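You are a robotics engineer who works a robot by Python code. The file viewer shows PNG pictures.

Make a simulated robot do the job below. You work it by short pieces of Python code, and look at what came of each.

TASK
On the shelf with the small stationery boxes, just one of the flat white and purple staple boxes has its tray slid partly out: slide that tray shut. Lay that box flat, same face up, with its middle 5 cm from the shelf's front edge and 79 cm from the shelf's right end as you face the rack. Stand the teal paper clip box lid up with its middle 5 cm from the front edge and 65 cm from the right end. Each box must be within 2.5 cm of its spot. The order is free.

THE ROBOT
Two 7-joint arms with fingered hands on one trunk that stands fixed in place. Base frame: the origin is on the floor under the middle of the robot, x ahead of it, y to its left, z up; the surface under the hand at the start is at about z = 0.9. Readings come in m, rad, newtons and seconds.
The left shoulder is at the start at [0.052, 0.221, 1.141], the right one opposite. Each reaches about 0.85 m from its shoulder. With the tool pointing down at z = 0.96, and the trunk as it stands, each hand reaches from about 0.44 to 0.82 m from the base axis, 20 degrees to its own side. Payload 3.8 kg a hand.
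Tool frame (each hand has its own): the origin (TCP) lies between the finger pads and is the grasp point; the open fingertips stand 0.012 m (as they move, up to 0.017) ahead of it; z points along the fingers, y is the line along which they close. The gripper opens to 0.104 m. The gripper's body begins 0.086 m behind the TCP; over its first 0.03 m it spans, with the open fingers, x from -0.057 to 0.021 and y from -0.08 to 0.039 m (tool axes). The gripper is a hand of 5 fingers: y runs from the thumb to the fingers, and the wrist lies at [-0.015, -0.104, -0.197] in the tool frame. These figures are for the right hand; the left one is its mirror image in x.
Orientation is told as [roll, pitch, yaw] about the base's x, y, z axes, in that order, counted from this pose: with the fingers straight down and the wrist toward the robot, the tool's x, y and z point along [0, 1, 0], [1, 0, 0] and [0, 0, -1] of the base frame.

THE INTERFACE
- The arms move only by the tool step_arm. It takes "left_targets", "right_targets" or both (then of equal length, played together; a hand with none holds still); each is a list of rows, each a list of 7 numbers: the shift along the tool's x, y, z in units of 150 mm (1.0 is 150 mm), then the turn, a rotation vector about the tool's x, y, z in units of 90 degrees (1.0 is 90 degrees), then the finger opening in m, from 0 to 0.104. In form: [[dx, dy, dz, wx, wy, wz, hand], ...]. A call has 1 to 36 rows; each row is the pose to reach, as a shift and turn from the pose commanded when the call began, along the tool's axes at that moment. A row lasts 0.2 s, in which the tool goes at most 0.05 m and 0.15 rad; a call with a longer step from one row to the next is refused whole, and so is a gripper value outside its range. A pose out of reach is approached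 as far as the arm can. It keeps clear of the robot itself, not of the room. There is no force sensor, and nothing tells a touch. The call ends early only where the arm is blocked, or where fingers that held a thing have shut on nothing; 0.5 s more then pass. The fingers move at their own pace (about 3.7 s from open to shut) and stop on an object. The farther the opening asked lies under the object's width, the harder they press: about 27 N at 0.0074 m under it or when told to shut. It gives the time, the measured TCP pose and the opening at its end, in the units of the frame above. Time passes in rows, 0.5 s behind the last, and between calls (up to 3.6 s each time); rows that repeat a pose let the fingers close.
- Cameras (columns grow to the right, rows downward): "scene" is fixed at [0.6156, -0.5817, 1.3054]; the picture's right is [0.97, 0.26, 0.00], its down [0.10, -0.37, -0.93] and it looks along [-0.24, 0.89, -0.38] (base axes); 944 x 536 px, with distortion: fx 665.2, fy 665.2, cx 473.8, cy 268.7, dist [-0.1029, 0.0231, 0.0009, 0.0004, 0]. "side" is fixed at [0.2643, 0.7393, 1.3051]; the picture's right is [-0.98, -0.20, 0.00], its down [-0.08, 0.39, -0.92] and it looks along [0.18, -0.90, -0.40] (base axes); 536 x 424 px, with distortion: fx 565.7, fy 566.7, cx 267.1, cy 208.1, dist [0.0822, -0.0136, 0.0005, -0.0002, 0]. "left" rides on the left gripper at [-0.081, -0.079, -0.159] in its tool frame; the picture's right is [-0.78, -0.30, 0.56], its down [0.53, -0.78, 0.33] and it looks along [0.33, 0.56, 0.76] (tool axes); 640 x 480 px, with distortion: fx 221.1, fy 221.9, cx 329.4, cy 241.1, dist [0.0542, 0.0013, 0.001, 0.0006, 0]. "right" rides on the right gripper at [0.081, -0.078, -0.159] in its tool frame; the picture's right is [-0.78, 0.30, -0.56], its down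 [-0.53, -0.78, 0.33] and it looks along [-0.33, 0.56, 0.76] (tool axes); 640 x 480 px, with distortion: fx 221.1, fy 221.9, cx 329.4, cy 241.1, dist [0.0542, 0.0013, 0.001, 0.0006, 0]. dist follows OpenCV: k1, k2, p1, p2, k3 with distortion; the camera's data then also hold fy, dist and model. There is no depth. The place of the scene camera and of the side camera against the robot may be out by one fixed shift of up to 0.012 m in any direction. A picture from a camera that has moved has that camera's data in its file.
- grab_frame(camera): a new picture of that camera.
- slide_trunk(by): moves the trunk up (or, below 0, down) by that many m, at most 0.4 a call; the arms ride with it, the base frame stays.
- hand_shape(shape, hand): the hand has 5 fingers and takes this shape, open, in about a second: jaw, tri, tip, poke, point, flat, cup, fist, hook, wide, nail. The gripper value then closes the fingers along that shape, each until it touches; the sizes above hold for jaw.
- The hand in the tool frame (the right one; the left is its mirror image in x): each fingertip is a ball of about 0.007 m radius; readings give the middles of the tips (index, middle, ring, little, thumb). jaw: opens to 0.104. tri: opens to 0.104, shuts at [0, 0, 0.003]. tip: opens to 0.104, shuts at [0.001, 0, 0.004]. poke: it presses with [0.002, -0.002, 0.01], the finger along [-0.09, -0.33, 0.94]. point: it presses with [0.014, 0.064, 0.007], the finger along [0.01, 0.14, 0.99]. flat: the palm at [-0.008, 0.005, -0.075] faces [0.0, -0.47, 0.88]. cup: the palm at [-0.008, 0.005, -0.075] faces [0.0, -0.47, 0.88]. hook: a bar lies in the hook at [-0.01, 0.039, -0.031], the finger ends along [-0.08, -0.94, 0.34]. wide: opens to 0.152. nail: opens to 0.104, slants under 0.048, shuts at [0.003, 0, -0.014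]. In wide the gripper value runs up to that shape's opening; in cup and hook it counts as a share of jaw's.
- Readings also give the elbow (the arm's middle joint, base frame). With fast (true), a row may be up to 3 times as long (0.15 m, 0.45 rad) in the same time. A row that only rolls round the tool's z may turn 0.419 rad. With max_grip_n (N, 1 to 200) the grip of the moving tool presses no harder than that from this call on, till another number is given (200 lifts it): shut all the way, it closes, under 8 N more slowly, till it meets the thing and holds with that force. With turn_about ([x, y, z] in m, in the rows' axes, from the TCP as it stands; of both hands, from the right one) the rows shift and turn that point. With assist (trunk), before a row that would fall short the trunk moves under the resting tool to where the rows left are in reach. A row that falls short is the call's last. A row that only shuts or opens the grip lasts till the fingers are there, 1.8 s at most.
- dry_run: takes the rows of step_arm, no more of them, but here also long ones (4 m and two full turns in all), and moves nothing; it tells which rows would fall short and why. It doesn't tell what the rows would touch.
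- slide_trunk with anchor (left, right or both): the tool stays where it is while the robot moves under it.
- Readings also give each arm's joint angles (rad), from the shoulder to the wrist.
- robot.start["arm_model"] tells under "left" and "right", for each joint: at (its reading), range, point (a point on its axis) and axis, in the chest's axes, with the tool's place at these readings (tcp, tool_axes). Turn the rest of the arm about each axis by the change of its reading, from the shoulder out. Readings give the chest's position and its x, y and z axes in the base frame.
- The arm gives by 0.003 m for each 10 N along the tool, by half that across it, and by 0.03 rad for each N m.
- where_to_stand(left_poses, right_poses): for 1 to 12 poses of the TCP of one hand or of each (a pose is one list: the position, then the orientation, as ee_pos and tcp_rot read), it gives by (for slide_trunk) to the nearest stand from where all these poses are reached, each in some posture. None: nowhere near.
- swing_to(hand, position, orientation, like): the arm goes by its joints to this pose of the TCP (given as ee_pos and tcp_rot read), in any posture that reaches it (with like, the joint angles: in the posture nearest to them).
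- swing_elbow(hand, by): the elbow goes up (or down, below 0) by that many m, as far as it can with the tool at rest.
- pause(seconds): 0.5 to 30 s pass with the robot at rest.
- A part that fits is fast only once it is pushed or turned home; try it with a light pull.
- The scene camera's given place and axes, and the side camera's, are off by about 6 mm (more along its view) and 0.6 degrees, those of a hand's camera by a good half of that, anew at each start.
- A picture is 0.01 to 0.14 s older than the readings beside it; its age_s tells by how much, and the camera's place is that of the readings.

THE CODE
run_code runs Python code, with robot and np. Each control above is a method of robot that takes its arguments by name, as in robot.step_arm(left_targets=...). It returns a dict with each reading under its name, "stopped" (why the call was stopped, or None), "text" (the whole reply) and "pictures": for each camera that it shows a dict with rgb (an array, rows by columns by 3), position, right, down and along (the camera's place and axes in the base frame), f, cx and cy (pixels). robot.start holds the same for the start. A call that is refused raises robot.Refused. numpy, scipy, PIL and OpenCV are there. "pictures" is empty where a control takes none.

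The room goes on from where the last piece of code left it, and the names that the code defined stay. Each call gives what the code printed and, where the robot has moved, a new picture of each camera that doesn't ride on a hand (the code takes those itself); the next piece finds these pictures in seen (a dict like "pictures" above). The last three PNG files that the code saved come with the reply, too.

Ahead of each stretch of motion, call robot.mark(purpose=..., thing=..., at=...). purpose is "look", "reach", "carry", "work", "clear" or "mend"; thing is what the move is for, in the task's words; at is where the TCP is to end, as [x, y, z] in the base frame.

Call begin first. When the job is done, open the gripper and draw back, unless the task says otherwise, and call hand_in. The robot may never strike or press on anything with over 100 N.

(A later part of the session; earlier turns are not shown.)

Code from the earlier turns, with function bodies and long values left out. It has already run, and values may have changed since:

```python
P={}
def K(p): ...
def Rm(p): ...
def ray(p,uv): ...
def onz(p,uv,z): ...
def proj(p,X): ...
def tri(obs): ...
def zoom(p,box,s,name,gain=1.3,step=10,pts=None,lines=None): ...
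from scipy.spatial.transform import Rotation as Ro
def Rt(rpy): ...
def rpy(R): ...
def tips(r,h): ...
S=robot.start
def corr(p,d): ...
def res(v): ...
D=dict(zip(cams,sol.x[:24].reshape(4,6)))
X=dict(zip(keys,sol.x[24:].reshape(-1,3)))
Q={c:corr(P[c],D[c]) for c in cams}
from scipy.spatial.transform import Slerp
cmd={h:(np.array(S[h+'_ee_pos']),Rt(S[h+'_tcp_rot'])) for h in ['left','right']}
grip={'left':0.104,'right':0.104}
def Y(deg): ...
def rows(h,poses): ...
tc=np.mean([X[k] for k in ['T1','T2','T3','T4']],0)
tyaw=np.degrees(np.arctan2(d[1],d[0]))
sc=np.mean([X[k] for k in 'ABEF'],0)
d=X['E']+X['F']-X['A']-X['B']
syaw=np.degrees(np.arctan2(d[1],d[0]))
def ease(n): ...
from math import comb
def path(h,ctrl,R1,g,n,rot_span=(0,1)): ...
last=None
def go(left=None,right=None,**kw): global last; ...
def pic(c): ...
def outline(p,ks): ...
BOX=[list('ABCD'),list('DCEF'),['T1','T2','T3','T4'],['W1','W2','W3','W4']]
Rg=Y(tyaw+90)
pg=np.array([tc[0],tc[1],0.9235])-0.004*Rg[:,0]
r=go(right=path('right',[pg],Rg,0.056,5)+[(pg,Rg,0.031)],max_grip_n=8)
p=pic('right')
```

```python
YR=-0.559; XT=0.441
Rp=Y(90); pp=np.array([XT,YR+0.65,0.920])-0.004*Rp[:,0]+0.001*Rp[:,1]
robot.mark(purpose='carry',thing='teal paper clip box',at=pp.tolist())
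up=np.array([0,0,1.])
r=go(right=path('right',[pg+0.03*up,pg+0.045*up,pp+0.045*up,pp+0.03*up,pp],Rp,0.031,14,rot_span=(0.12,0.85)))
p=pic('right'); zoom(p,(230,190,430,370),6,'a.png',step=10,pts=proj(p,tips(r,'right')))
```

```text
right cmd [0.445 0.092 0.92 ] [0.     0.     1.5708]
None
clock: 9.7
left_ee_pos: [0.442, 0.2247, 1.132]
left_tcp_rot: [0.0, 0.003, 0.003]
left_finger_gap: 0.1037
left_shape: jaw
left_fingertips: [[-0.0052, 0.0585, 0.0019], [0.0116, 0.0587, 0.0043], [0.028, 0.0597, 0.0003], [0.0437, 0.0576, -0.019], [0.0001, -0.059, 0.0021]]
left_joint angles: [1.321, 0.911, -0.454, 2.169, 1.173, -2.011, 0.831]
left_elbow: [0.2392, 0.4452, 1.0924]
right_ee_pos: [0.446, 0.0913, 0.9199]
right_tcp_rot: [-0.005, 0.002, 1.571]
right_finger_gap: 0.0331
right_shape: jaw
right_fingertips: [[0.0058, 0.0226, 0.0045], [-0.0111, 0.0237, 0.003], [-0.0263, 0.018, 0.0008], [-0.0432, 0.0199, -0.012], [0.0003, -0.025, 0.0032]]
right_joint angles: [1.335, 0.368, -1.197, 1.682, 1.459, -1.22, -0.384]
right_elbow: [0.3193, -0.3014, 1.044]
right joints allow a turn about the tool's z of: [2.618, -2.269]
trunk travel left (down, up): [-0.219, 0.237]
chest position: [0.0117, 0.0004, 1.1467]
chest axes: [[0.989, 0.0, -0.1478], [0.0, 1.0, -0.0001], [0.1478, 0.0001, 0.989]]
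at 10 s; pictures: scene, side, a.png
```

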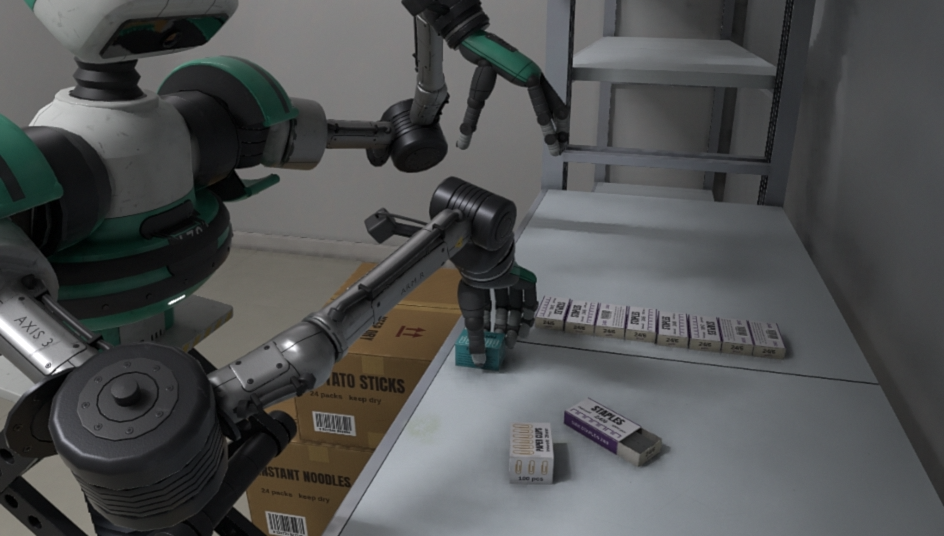

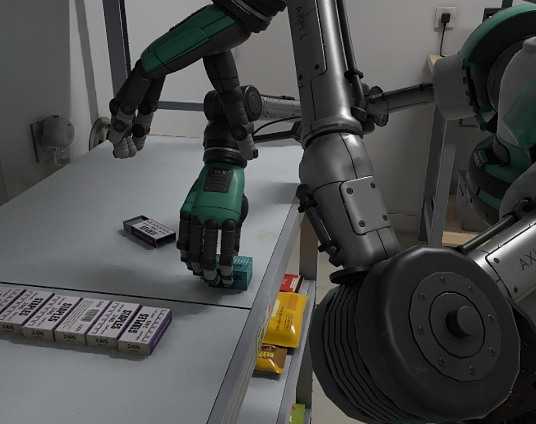

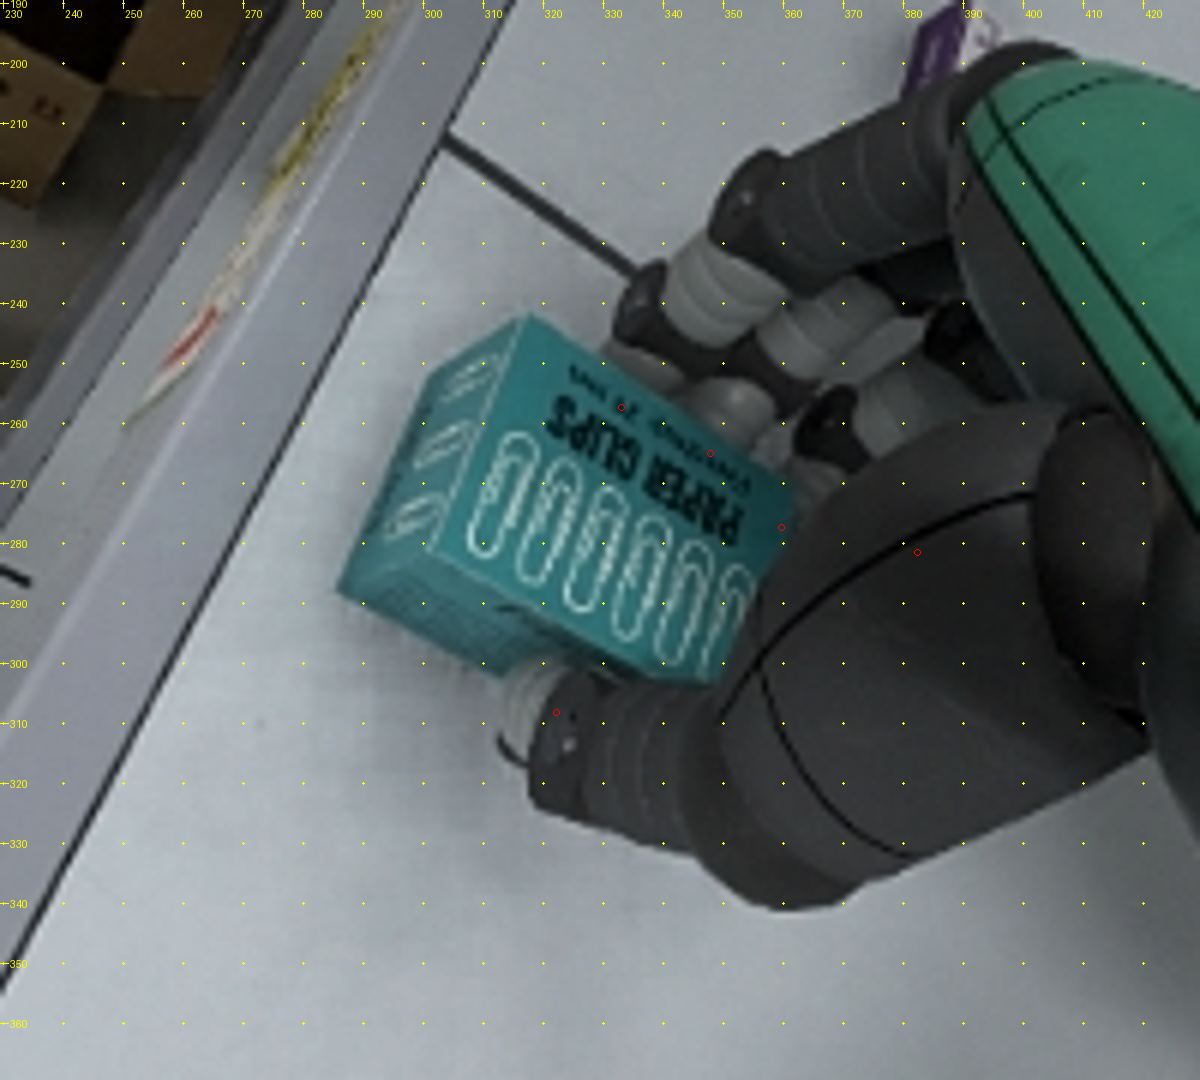

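```python
pr=np.array([0.41,-0.20,1.06])
robot.mark(purpose='clear',thing='teal paper clip box',at=pr.tolist())
ps=[(pp,Rp,0.060)]+path('right',[pp+0.05*up,pp+0.09*up,[0.44,0.03,1.06],pr],Y(25),0.068,16,rot_span=(0.15,1))
d=robot.dry_run(right_targets=rows('right',ps));print(d['text']); assert 'every row is in reach' in d['text']
r=go(right=ps); assert r['stopped'] is None
Rs=Y(syaw); sg=np.array([sc[0],sc[1],0.914])-0.001*Rs[:,0]
robot.mark(purpose='reach',thing='staple box with its tray out',at=sg.tolist())
ps=path('left',[sg+[-0.01,0.02,0.15],sg+0.033*up],Rs,0.104,16)
d=robot.dry_run(left_targets=rows('left',ps));print(d['text']); assert 'every row is in reach' in d['text']
r=go(left=ps)
p=pic('left'); zoom(p,(250,190,450,370),6,'a.png',step=10,lines=[outline(p,b) for b in BOX[:2]],pts=proj(p,tips(r,'left')),gain=1.6)
```

```text
every row is in reach
right fingertips at the last pose, as now bent (base frame): [[0.428, -0.185, 1.056], [0.436, -0.2, 1.056], [0.438, -0.217, 1.059], [0.446, -0.231, 1.072], [0.387, -0.211, 1.057]]
right cmd [ 0.41 -0.2   1.06] [0.     0.     0.4363]
None
clock: 14.6
left_ee_pos: [0.4418, 0.2246, 1.1321]
left_tcp_rot: [0.0, 0.003, 0.003]
left_finger_gap: 0.1037
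left_shape: jaw
left_fingertips: [[-0.0052, 0.0585, 0.0019], [0.0116, 0.0587, 0.0043], [0.028, 0.0597, 0.0003], [0.0437, 0.0576, -0.019], [0.0001, -0.059, 0.0021]]
left_joint angles: [1.319, 0.911, -0.454, 2.169, 1.173, -2.009, 0.831]
left_elbow: [0.2392, 0.4452, 1.0924]
right_ee_pos: [0.4102, -0.2006, 1.0595]
right_tcp_rot: [0.0, -0.001, 0.435]
right_finger_gap: 0.0669
right_shape: jaw
right_fingertips: [[0.0058, 0.0414, 0.0044], [-0.0114, 0.0417, 0.0036], [-0.0286, 0.0417, 0.0014], [-0.0416, 0.0447, -0.0131], [-0.0006, -0.0424, 0.003]]
right_joint angles: [1.393, 1.36, -0.81, 2.353, 1.499, -1.377, 0.553]
right_elbow: [0.1386, -0.5021, 1.1374]
right joints allow a turn about the tool's z of: [2.618, -3.491]
trunk travel left (down, up): [-0.219, 0.237]
chest position: [0.0114, 0.0002, 1.147]
chest axes: [[0.9891, 0.0, -0.1473], [0.0, 1.0, 0.0001], [0.1473, -0.0001, 0.9891]]
every row is in reach
left fingertips at the last pose, as now bent (base frame): [[0.648, -0.059, 0.945], [0.658, -0.046, 0.944], [0.669, -0.032, 0.948], [0.675, -0.018, 0.967], [0.555, 0.012, 0.946]]
left cmd [ 0.6025 -0.0212  0.947 ] [ 0.     0.    -0.599]
stopped in row 5 (left hand): the arm was blocked; the commanded pose is now the measured one
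clock: 16.0
left_ee_pos: [0.4641, 0.1952, 1.1214]
left_tcp_rot: [0.006, 0.006, -0.062]
left_finger_gap: 0.1037
left_shape: jaw
left_fingertips: [[-0.0052, 0.0585, 0.0019], [0.0116, 0.0587, 0.0043], [0.028, 0.0597, 0.0003], [0.0437, 0.0576, -0.019], [0.0001, -0.059, 0.0021]]
left_joint angles: [1.44, 0.906, -0.663, 2.115, 1.19, -1.888, 0.846]
left_elbow: [0.2468, 0.4384, 1.1107]
right_ee_pos: [0.4097, -0.1996, 1.059]
right_tcp_rot: [0.0, -0.001, 0.435]
right_finger_gap: 0.0669
right_shape: jaw
right_fingertips: [[0.0058, 0.0414, 0.0044], [-0.0114, 0.0417, 0.0036], [-0.0286, 0.0417, 0.0014], [-0.0416, 0.0447, -0.0131], [-0.0006, -0.0424, 0.003]]
right_joint angles: [1.393, 1.356, -0.812, 2.351, 1.497, -1.379, 0.553]
right_elbow: [0.1386, -0.5021, 1.1374]
left joints allow a turn about the tool's z of: [2.967, -2.443]
trunk travel left (down, up): [-0.22, 0.236]
chest position: [0.0134, 0.0008, 1.1474]
chest axes: [[0.9892, 0.0, -0.1467], [-0.0001, 1.0, -0.0005], [0.1467, 0.0005, 0.9892]]
stopped in row 5 (left hand): the arm was blocked; the commanded pose is now the measured one
at 16 s; pictures: scene, side, a.png
```

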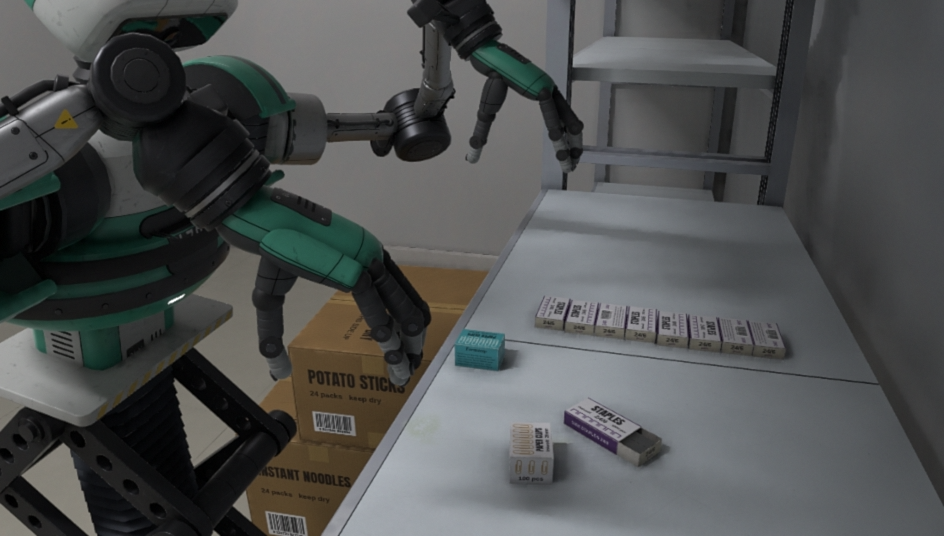

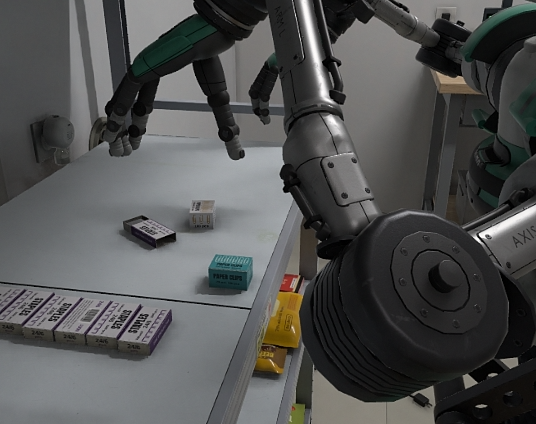

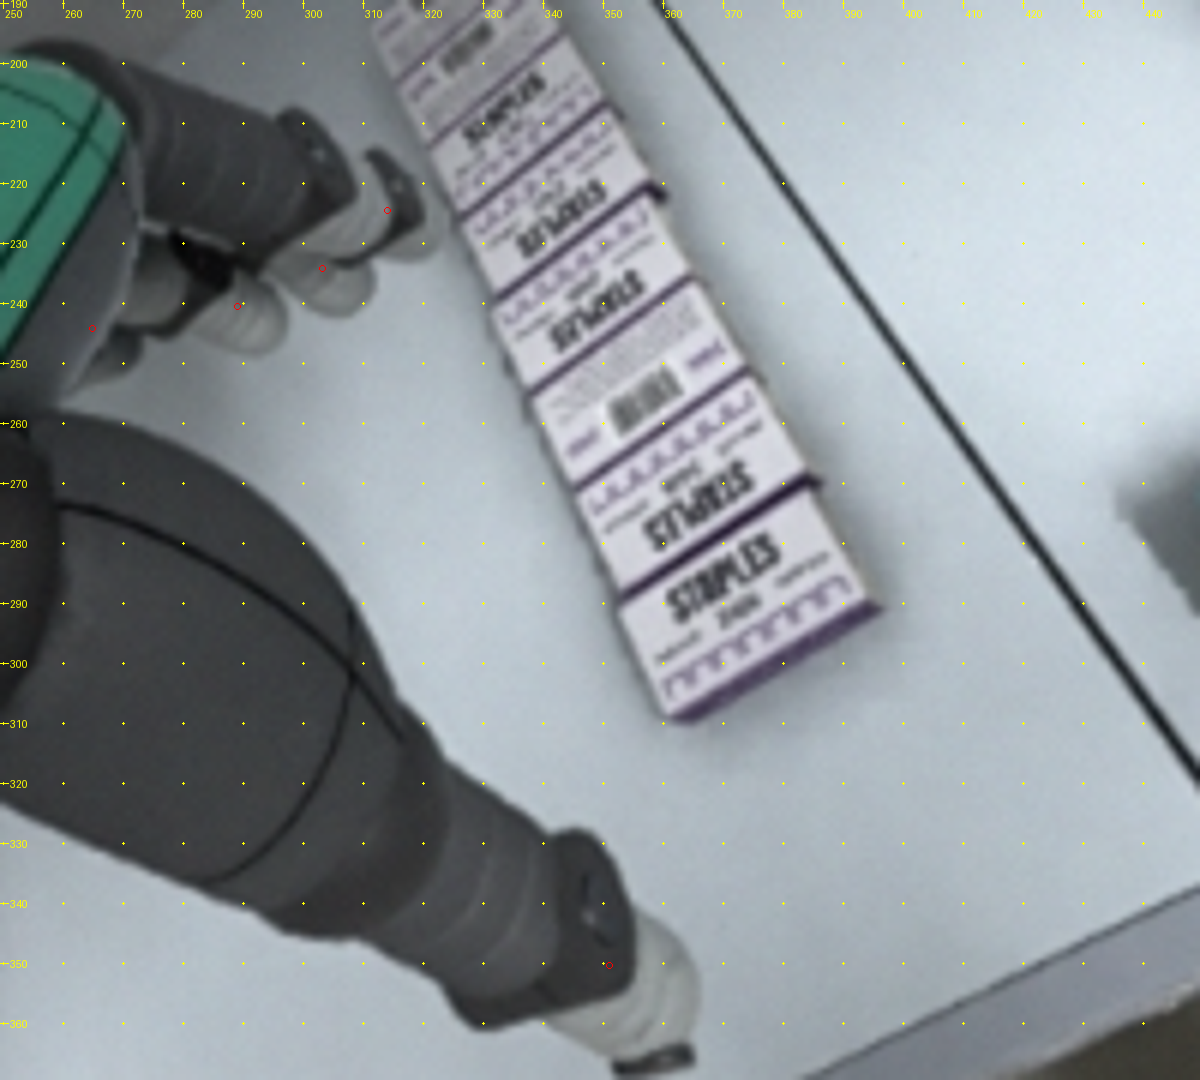

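```python
g=robot.grab_frame(camera='left'); print(g['text'])
pl=corr(g['pictures']['left'],D['left']); prr=pic('right')
zoom(pl,(0,0,640,480),2,'a.png',step=40,gain=2)
zoom(prr,(0,0,640,480),2,'b.png',step=40,gain=2)
zoom(Q['right'],(420,0,640,260),5,'c.png',step=20,gain=2.2)
```

```text
taken
at 16 s; pictures: a.png, b.png, c.png
```

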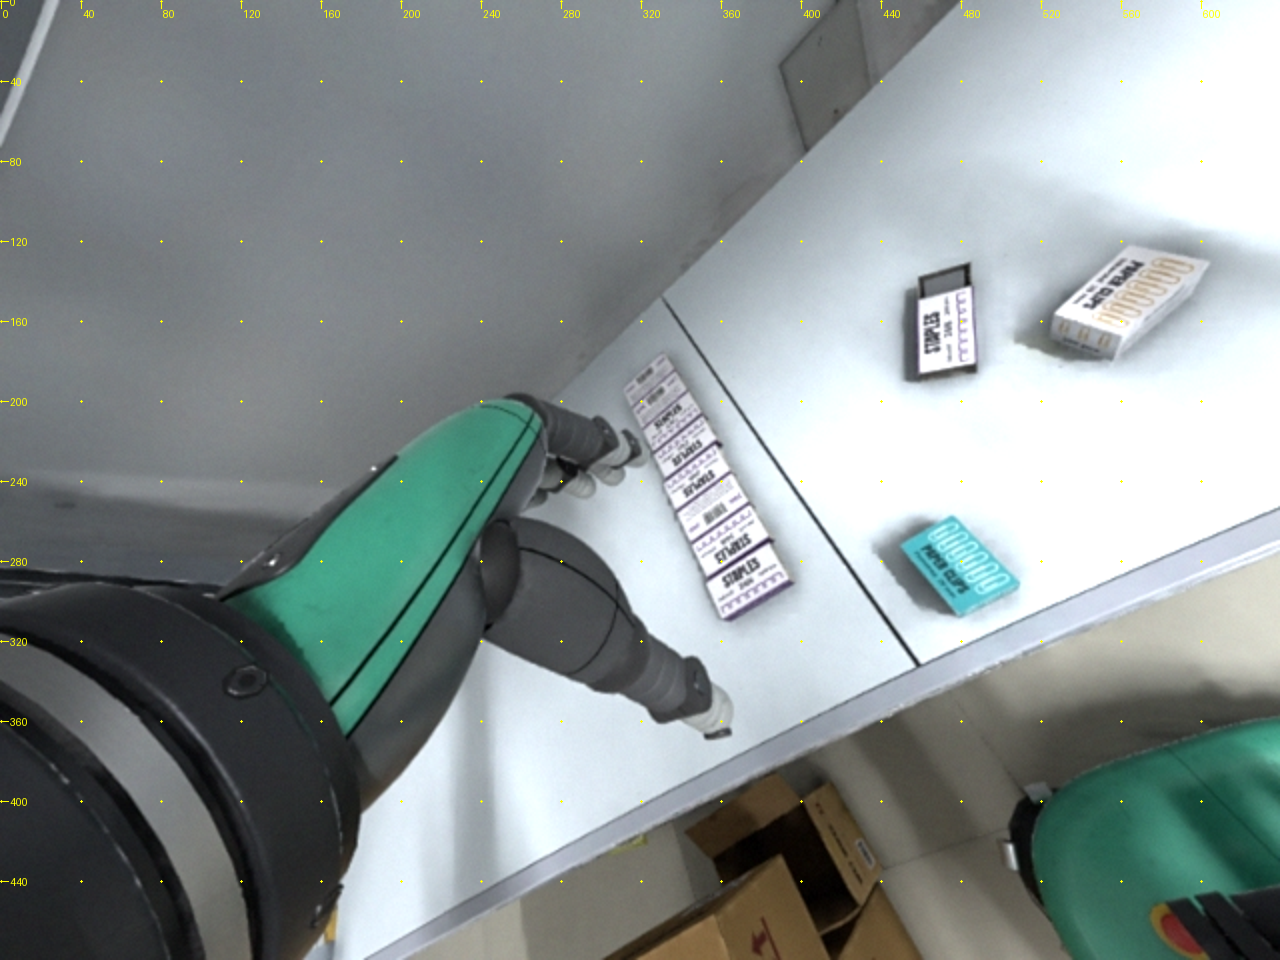

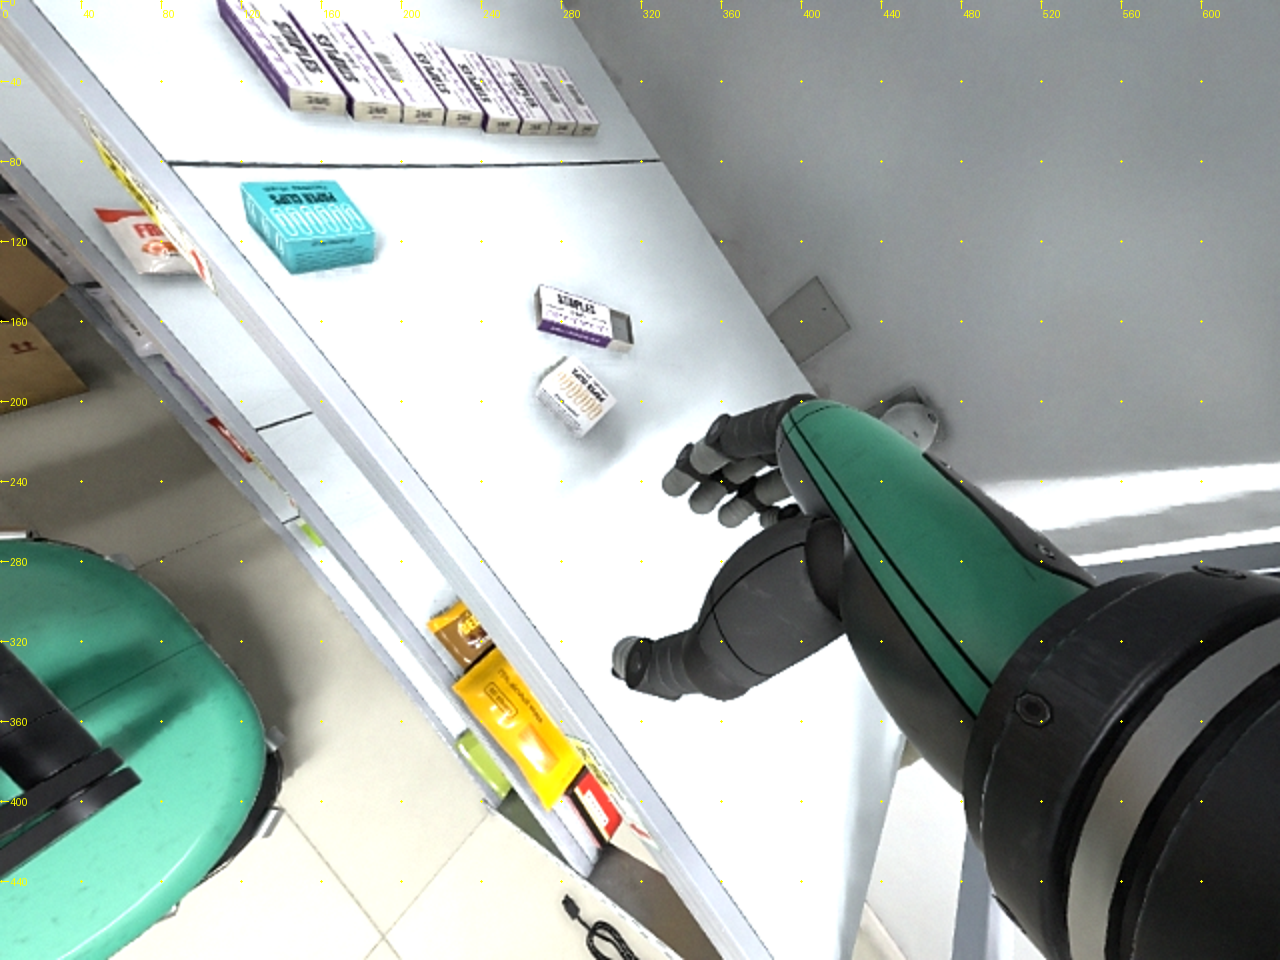

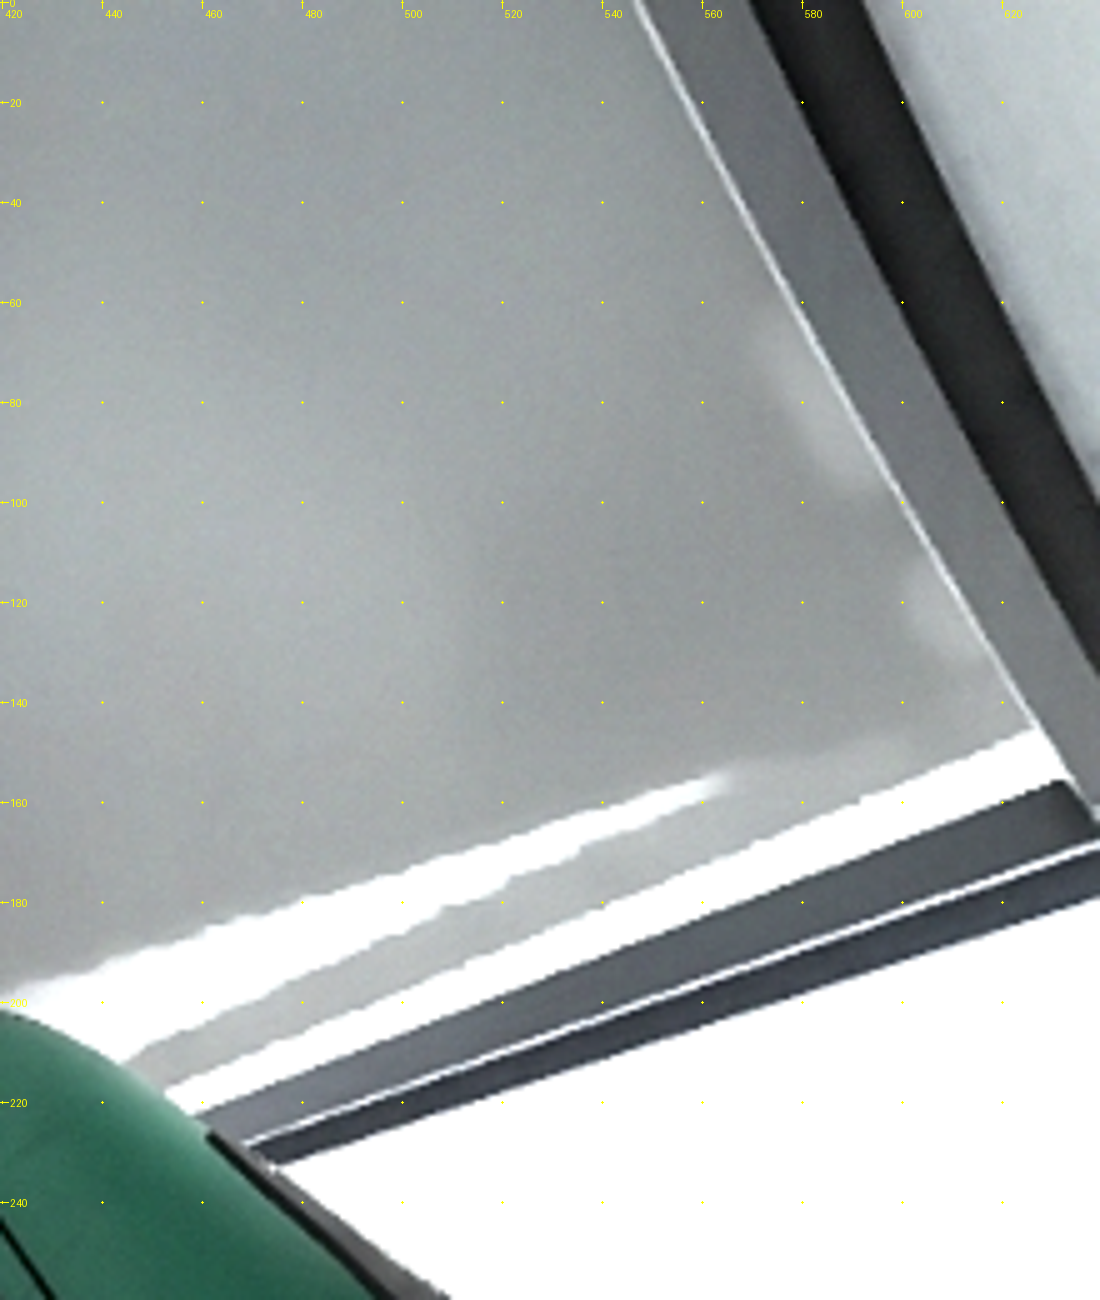

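```python
def onx(p,uv,x):
    d=ray(p,uv); return p['position']+d*(x-p['position'][0])/d[0]
for uv in [(546,0),(600,101),(634,156),(569,0),(639,133),(592,0),(639,100)]: print(uv,onx(Q['right'],uv,0.89))
for uv in [(30,0),(0,72)]: print(uv,onx(pl,uv,0.89))
print(g.keys())
def wrist(p,R,h='left'): return np.array(p)+R@np.array([0.015 if h=='left' else -0.015,-0.104,-0.197])
print('start',wrist(S['left_ee_pos'],Rt(S['left_tcp_rot'])),'now',wrist(r['left_ee_pos'],Rt(r['left_tcp_rot'])))
for q in ps[:7]: print(q[0],wrist(q[0],q[1]))
# tool pose now, from the camera's pose
Rl0=Rt(S['left_tcp_rot']); Mc=Rm(P['left'])@Rl0; oc=Rl0.T@(P['left']['position']-np.array(S['left_ee_pos']))
pc=g['pictures']['left']; Rn=Rm(pc).T@Mc; pn=pc['position']-Rn@oc; print('tool now',pn,rpy(Rn),wrist(pn,Rn))
d=robot.dry_run(left_targets=[[0,0,0,0,0,0,0.104]]);print(d['text']); print(tips(r,'left'))
```

```text
(546, 0) [ 0.89   -0.2082  1.3402]
(600, 101) [ 0.89   -0.4066  1.3399]
(634, 156) [ 0.89   -0.5546  1.3406]
(569, 0) [ 0.89   -0.2309  1.3556]
(639, 133) [ 0.89   -0.507   1.3562]
(592, 0) [ 0.89   -0.2528  1.3703]
(639, 100) [ 0.89   -0.442   1.3697]
(30, 0) [0.89   0.3124 1.3389]
(0, 72) [0.89   0.4207 1.3391]
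dict_keys(['stopped', 'text', 'taken', 'pictures'])
start [0.3387 0.2395 1.3292] now [0.3623 0.2154 1.3191]
[0.4441 0.222  1.131 ] [0.3407 0.2373 1.3284]
[0.4496 0.2136 1.1285] [0.3465 0.2307 1.3258]
[0.4586 0.2001 1.1241] [0.356  0.2201 1.3214]
[0.4706 0.182  1.118 ] [0.3688 0.2058 1.3152]
[0.4851 0.1601 1.1098] [0.3844 0.1885 1.3071]
[0.5015 0.1353 1.0996] [0.4024 0.169  1.2969]
[0.519  0.1088 1.0873] [0.4219 0.148  1.2845]
tool now [0.4609 0.1933 1.1207] [ 0.0042  0.0087 -0.0578] [0.3596 0.2134 1.3187]
every row is in reach
left fingertips at the last pose, as now bent (base frame): [[0.521, 0.184, 1.118], [0.523, 0.201, 1.117], [0.525, 0.218, 1.121], [0.523, 0.233, 1.141], [0.405, 0.197, 1.12]]
[[0.5222 0.1864 1.1191]
 [0.5234 0.2032 1.1168]
 [0.5254 0.2194 1.1209]
 [0.5244 0.2351 1.1403]
 [0.4052 0.199  1.1197]]
at 16 s; pictures: scene, side
```

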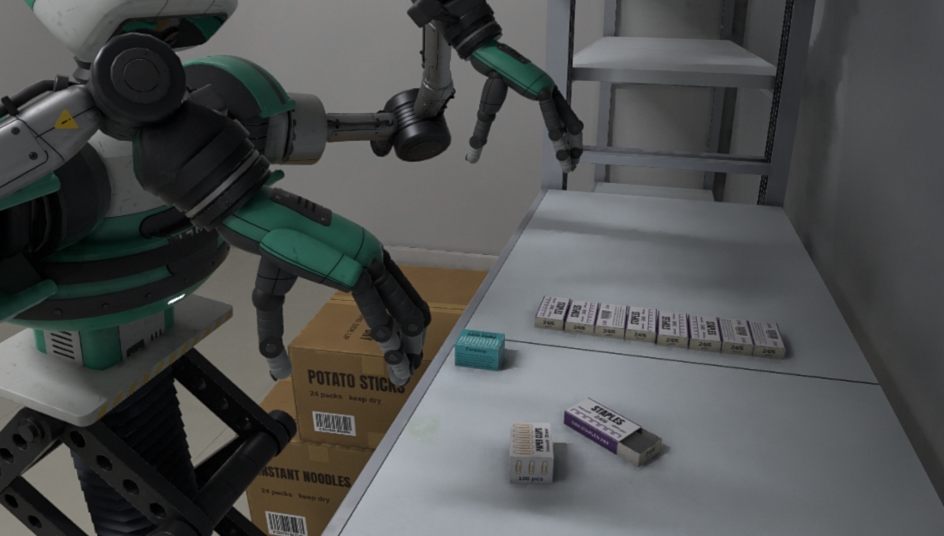

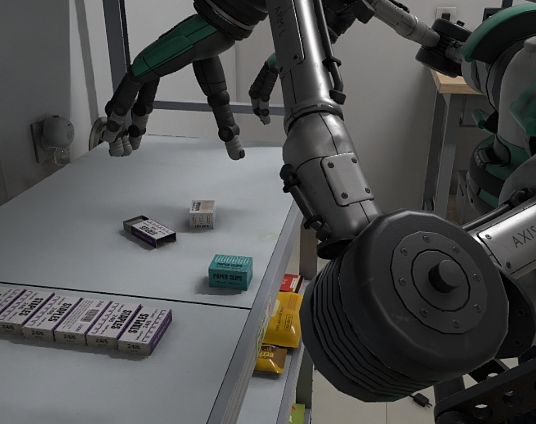

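```python
import re,ast
def sync(h,r):
    F=np.array(r[h+'_fingertips']);A=[];B=[]
    for s in [(0,0,0),(1,0,1),(-1,0,1),(0,1,1),(0,1,0)]:
        t=robot.dry_run(**{h+'_targets':[[*s,0,0,0,grip[h]]]})['text']
        B+=ast.literal_eval(re.search(r'\(base frame\): (\[\[.*\]\])',t).group(1));A+=list(F+0.15*np.array(s))
    A=np.array(A);B=np.array(B);Rr,e=Ro.align_vectors(B-B.mean(0),A-A.mean(0));Rr=Rr.as_matrix()
    cmd[h]=(B.mean(0)-Rr@A.mean(0),Rr);print('cmd',cmd[h][0],rpy(Rr),e);return e
e=sync('left',r); assert e<0.01 and np.linalg.norm(cmd['left'][0]-pn)<0.008
p0=cmd['left'][0]
ps=path('left',[p0+[-0.01,0,-0.09],p0+[0.02,-0.04,-0.13],sg+[-0.01,0.02,0.09],sg+0.033*up],Rs,0.104,18,rot_span=(0.12,1))
for q in ps:
    w=wrist(q[0],q[1]); print(q[0],w,round(np.hypot(max(0.385-w[0],0),1.34-w[2]),3))
d=robot.dry_run(left_targets=rows('left',ps));print(d['text']); assert 'every row is in reach' in d['text']
robot.mark(purpose='reach',thing='staple box with its tray out',at=sg.tolist())
r=go(left=ps)
p=pic('left'); zoom(p,(250,190,450,370),6,'a.png',step=10,lines=[outline(p,b) for b in BOX[:2]],pts=proj(p,tips(r,'left')),gain=1.6)
```

```text
cmd [0.4636 0.1934 1.1215] [ 0.0059  0.0066 -0.062 ] 0.004569452738408819
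[0.4633 0.1934 1.1189] [0.3617 0.2135 1.3167] 0.033
[0.4627 0.1932 1.1113] [0.361  0.2133 1.309 ] 0.039
[0.4621 0.1922 1.0988] [0.3604 0.2124 1.2966] 0.05
[0.4625 0.1893 1.0821] [0.3609 0.2095 1.2799] 0.065
[0.4658 0.1825 1.0626] [0.3649 0.2064 1.2603] 0.082
[0.4734 0.1698 1.0435] [0.3736 0.1983 1.2412] 0.099
[0.4853 0.1518 1.0277] [0.3869 0.1851 1.2253] 0.115
[0.4999 0.1303 1.0158] [0.4032 0.1688 1.2133] 0.127
[0.5158 0.1072 1.0067] [0.4213 0.1509 1.2041] 0.136
[0.5321 0.0837 0.9993] [0.4399 0.1325 1.1967] 0.143
[0.5479 0.0607 0.9928] [0.4583 0.1144 1.1901] 0.15
[0.5627 0.0392 0.9864] [0.4757 0.0972 1.1837] 0.156
[0.5759 0.02   0.9797] [0.4914 0.0818 1.1769] 0.163
[0.5868 0.0037 0.9723] [0.5046 0.0688 1.1694] 0.171
[ 0.5949 -0.0087  0.964 ] [0.5147 0.059  1.1611] 0.179
[ 0.5999 -0.0166  0.9557] [0.5212 0.0529 1.1528] 0.187
[ 0.602  -0.0203  0.9494] [0.5242 0.0504 1.1464] 0.194
[ 0.6025 -0.0212  0.947 ] [0.525  0.0498 1.144 ] 0.196
every row is in reach
left fingertips at the last pose, as now bent (base frame): [[0.647, -0.059, 0.944], [0.658, -0.045, 0.943], [0.668, -0.032, 0.947], [0.674, -0.017, 0.966], [0.554, 0.012, 0.945]]
left cmd [ 0.6025 -0.0212  0.947 ] [ 0.     0.    -0.599]
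None
clock: 20.1
left_ee_pos: [0.6032, -0.0205, 0.9459]
left_tcp_rot: [0.001, 0.001, -0.599]
left_finger_gap: 0.1037
left_shape: jaw
left_fingertips: [[-0.0052, 0.0585, 0.0019], [0.0116, 0.0587, 0.0043], [0.028, 0.0597, 0.0003], [0.0437, 0.0576, -0.019], [0.0001, -0.059, 0.0021]]
left_joint angles: [1.344, 0.337, -1.051, 1.457, 0.932, -1.288, 0.354]
left_elbow: [0.3226, 0.2935, 1.0533]
right_ee_pos: [0.4104, -0.1999, 1.0595]
right_tcp_rot: [0.0, 0.001, 0.435]
right_finger_gap: 0.0669
right_shape: jaw
right_fingertips: [[0.0058, 0.0414, 0.0044], [-0.0114, 0.0417, 0.0036], [-0.0286, 0.0417, 0.0014], [-0.0416, 0.0447, -0.0131], [-0.0006, -0.0424, 0.003]]
right_joint angles: [1.391, 1.358, -0.812, 2.351, 1.496, -1.377, 0.553]
right_elbow: [0.1362, -0.5029, 1.134]
left joints allow a turn about the tool's z of: [1.222, -1.92]
trunk travel left (down, up): [-0.22, 0.236]
chest position: [0.0122, -0.0003, 1.1481]
chest axes: [[0.9892, 0.0, -0.1464], [0.0, 1.0, 0.0], [0.1464, 0.0, 0.9892]]
at 20 s; pictures: scene, side, a.png
```

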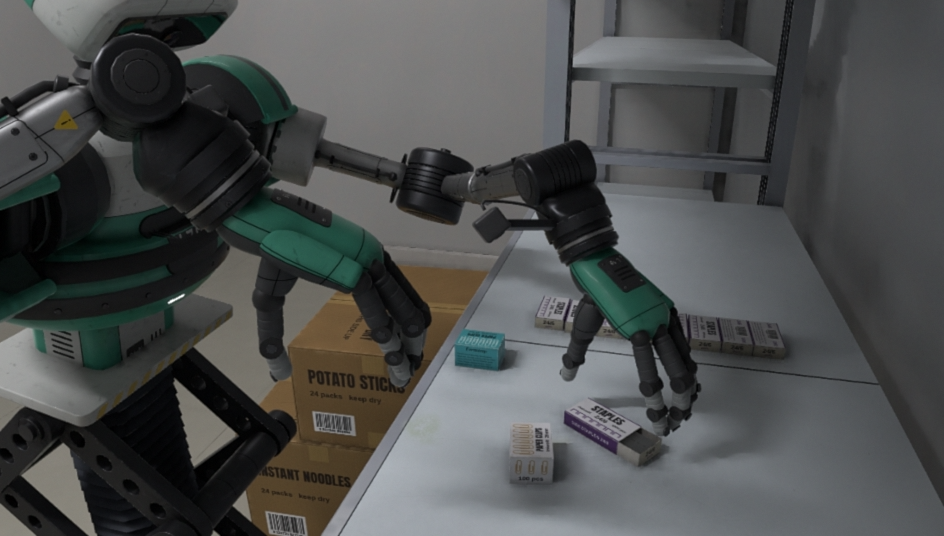

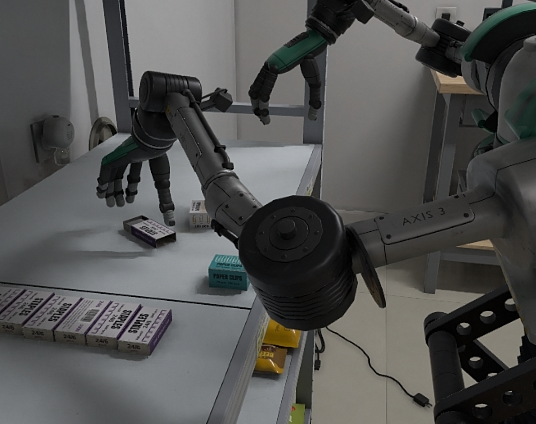

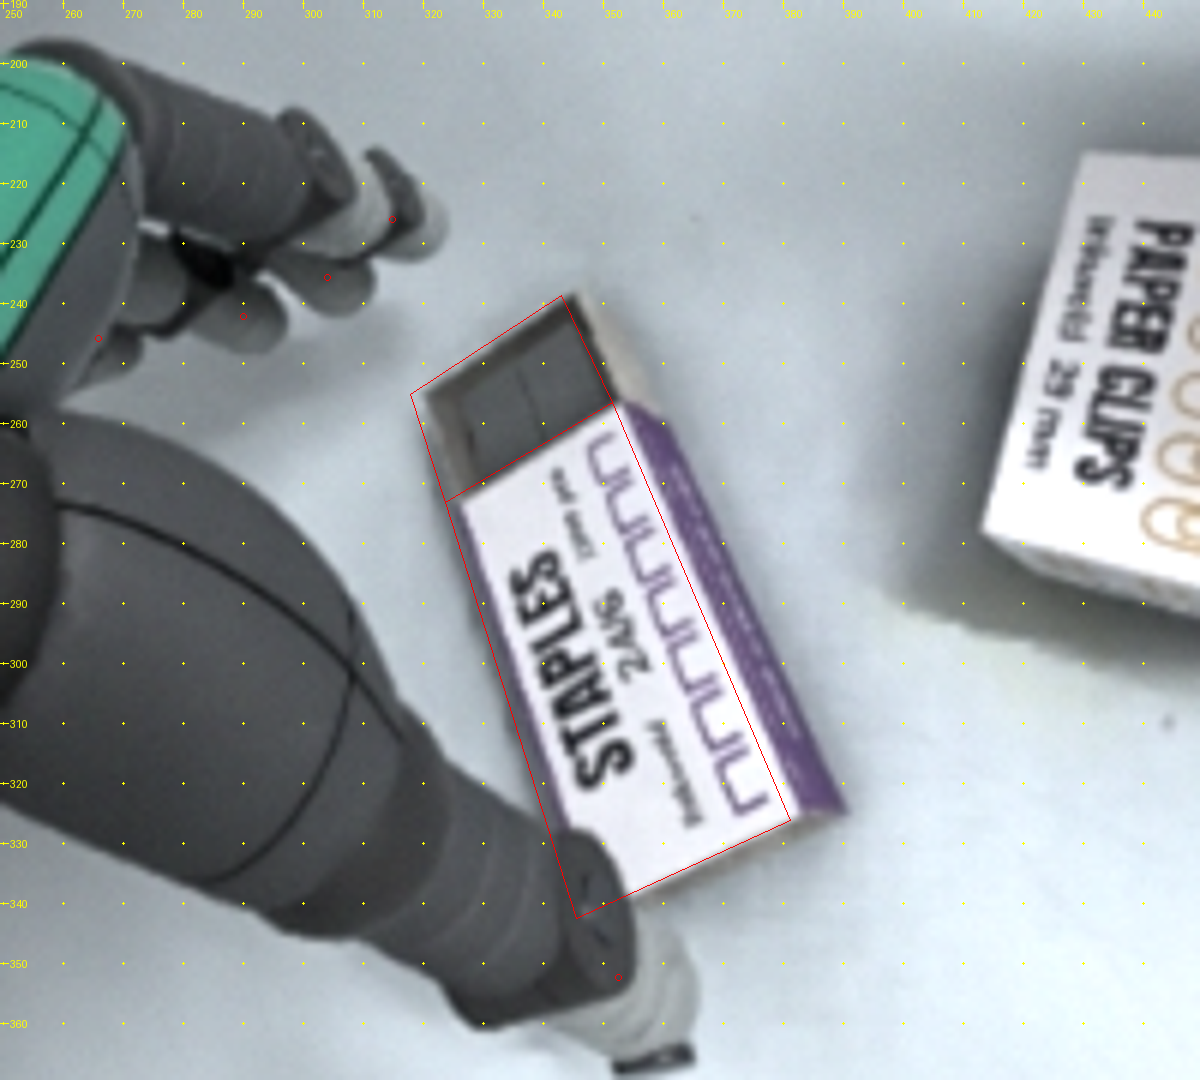

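```python
sg=sg-0.0015*Rs[:,0]; sg[2]=0.9142
robot.mark(purpose='reach',thing='staple box with its tray out',at=sg.tolist())
r=go(left=path('left',[sg],Rs,0.104,5))
p=pic('left'); zoom(p,(250,190,450,370),6,'a.png',step=10,lines=[outline(p,b) for b in BOX[:2]],pts=proj(p,tips(r,'left')),gain=1.6)
p=pic('scene'); zoom(p,(530,350,720,490),6,'b.png',step=10,lines=[outline(p,b) for b in BOX[:2]],pts=proj(p,tips(r,'left')),gain=1.6)
```

```text
left cmd [ 0.6016 -0.0224  0.9142] [ 0.     0.    -0.599]
None
clock: 21.4
left_ee_pos: [0.601, -0.0223, 0.9151]
left_tcp_rot: [0.001, 0.001, -0.599]
left_finger_gap: 0.1037
left_shape: jaw
left_fingertips: [[-0.0052, 0.0585, 0.0019], [0.0116, 0.0587, 0.0043], [0.028, 0.0597, 0.0003], [0.0437, 0.0576, -0.019], [0.0001, -0.059, 0.0021]]
left_joint angles: [1.29, 0.337, -1.073, 1.454, 0.89, -1.234, 0.36]
left_elbow: [0.3159, 0.2938, 1.0372]
right_ee_pos: [0.4104, -0.1999, 1.0595]
right_tcp_rot: [0.0, -0.001, 0.435]
right_finger_gap: 0.0669
right_shape: jaw
right_fingertips: [[0.0058, 0.0414, 0.0044], [-0.0114, 0.0417, 0.0036], [-0.0286, 0.0417, 0.0014], [-0.0416, 0.0447, -0.0131], [-0.0006, -0.0424, 0.003]]
right_joint angles: [1.391, 1.356, -0.812, 2.351, 1.496, -1.377, 0.553]
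right_elbow: [0.1362, -0.5029, 1.134]
left joints allow a turn about the tool's z of: [1.222, -1.92]
trunk travel left (down, up): [-0.22, 0.236]
chest position: [0.0122, -0.0004, 1.1481]
chest axes: [[0.9892, 0.0, -0.1465], [0.0, 1.0, 0.0001], [0.1465, -0.0001, 0.9892]]
at 21 s; pictures: scene, side, a.png, b.png
```

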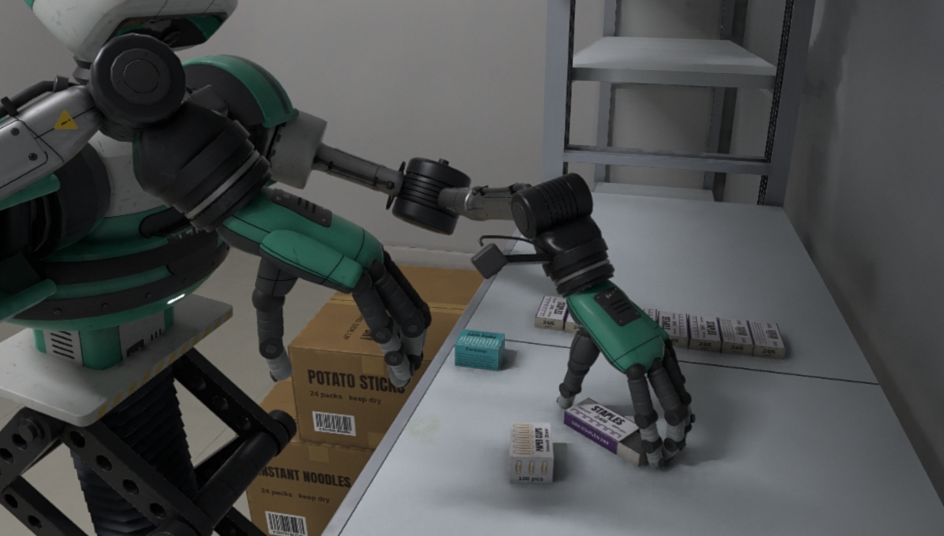

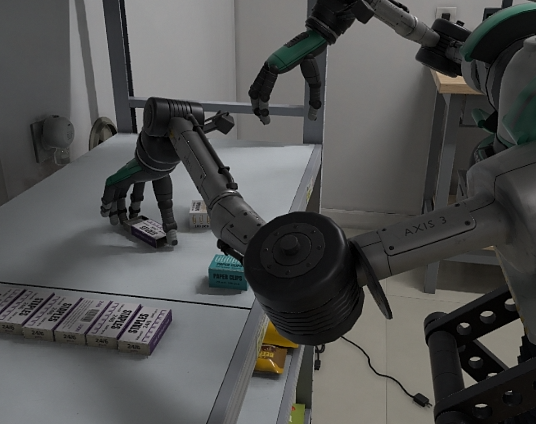

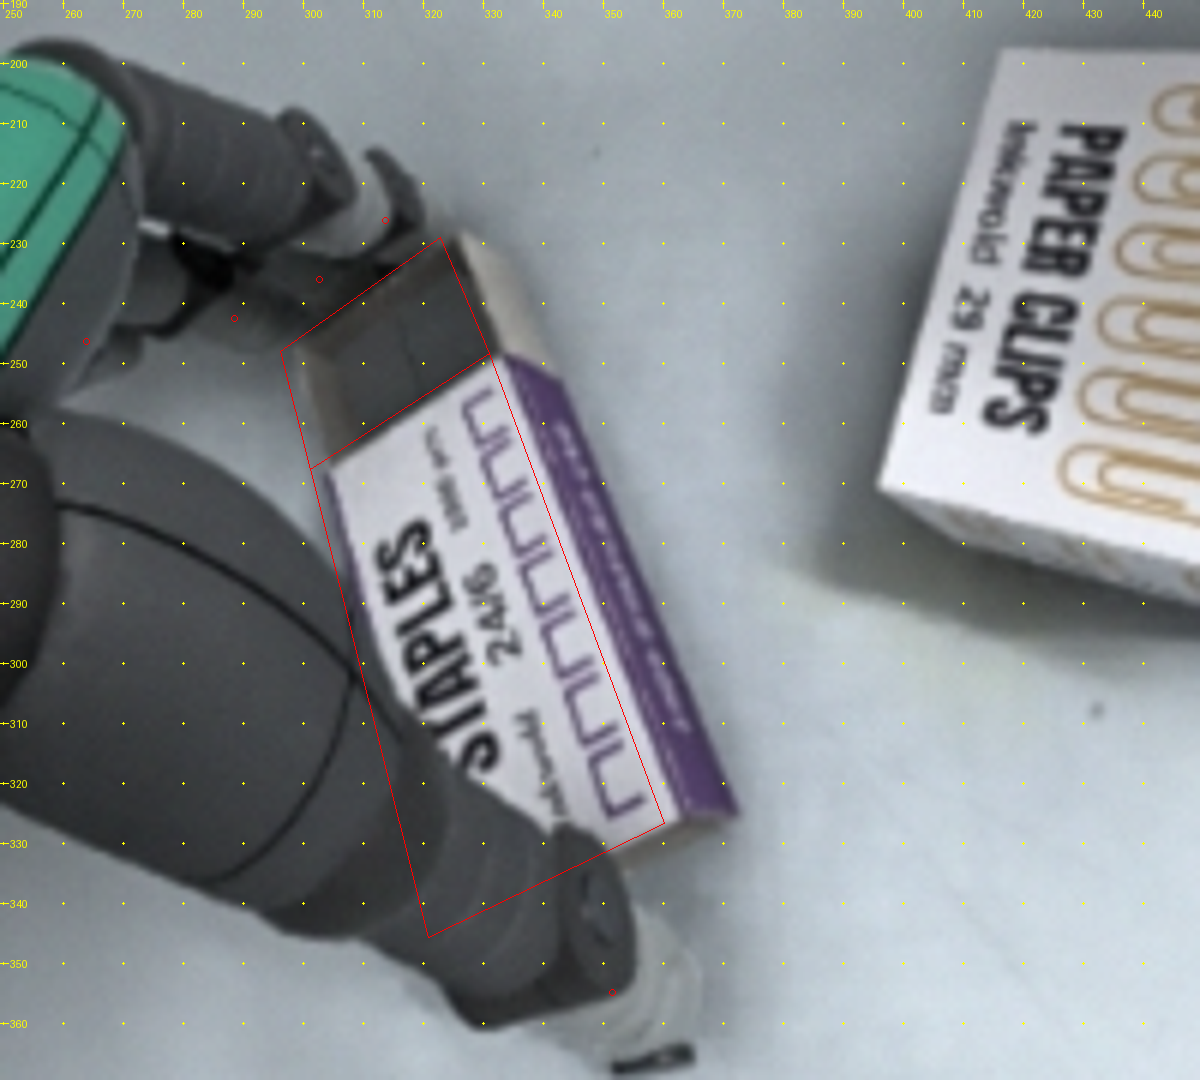

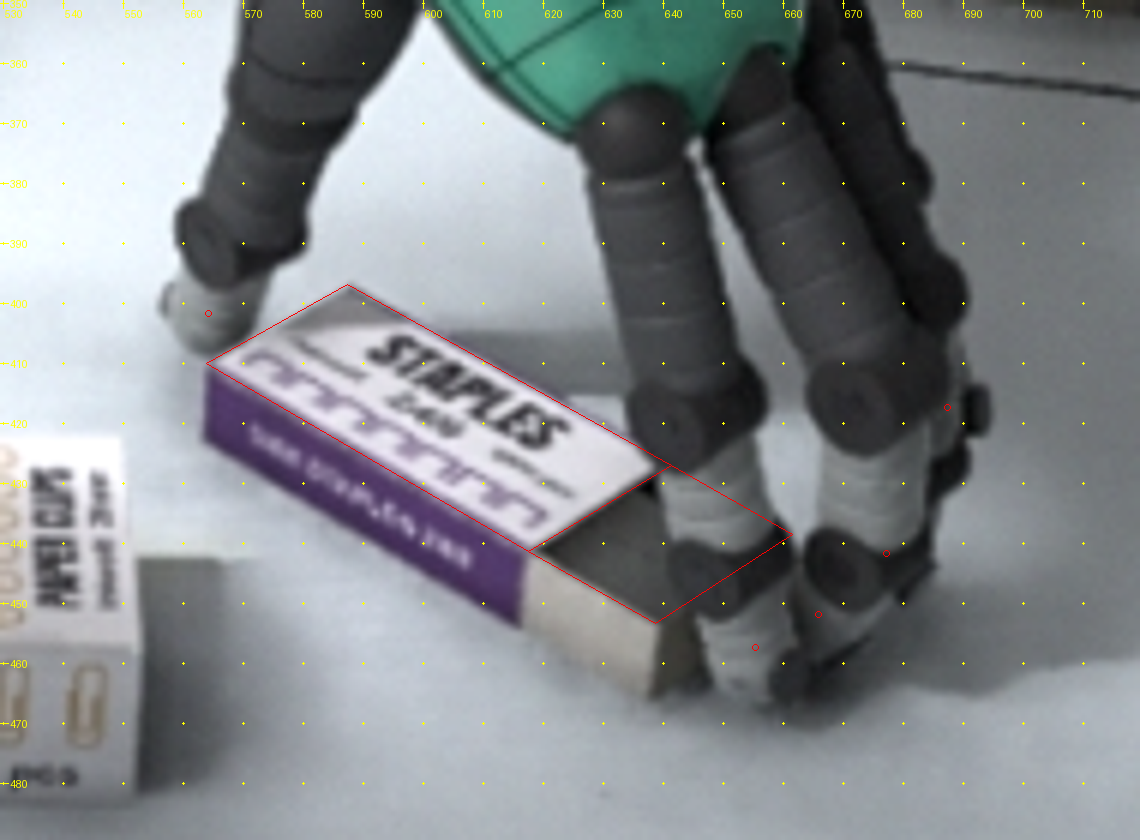

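```python
sg[2]=0.9132
robot.mark(purpose='work',thing='tray of the staple box',at=sg.tolist())
r=go(left=[(sg.copy(),Rs,0.062)]*2,max_grip_n=8)
p=pic('left'); zoom(p,(250,190,450,370),6,'a.png',step=10,gain=1.6)
p=pic('scene'); zoom(p,(530,350,720,490),6,'b.png',step=10,pts=proj(p,tips(r,'left')),gain=1.6)
p=pic('side'); zoom(p,(90,180,210,270),9,'c.png',step=10,pts=proj(p,tips(r,'left')),gain=1.8)
```

```text
left cmd [ 0.6016 -0.0224  0.9132] [ 0.     0.    -0.599]
None
clock: 22.9
left_ee_pos: [0.6029, -0.0219, 0.9119]
left_tcp_rot: [0.001, 0.001, -0.599]
left_finger_gap: 0.0734
left_shape: jaw
left_fingertips: [[-0.0065, 0.0416, 0.0056], [0.0105, 0.0435, 0.0043], [0.0274, 0.0412, 0.0001], [0.042, 0.0424, -0.0129], [0.0004, -0.038, 0.0031]]
left_joint angles: [1.288, 0.337, -1.073, 1.452, 0.89, -1.232, 0.36]
left_elbow: [0.3159, 0.2938, 1.0372]
right_ee_pos: [0.4104, -0.1999, 1.0595]
right_tcp_rot: [0.0, 0.001, 0.435]
right_finger_gap: 0.0669
right_shape: jaw
right_fingertips: [[0.0058, 0.0414, 0.0044], [-0.0114, 0.0417, 0.0036], [-0.0286, 0.0417, 0.0014], [-0.0416, 0.0447, -0.0131], [-0.0006, -0.0424, 0.003]]
right_joint angles: [1.391, 1.356, -0.812, 2.351, 1.496, -1.377, 0.553]
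right_elbow: [0.1362, -0.5029, 1.134]
left joints allow a turn about the tool's z of: [1.222, -1.92]
trunk travel left (down, up): [-0.22, 0.236]
chest position: [0.0122, -0.0004, 1.1481]
chest axes: [[0.9892, 0.0, -0.1465], [0.0, 1.0, 0.0001], [0.1465, -0.0001, 0.9892]]
at 23 s; pictures: scene, side, a.png, b.png, c.png
```

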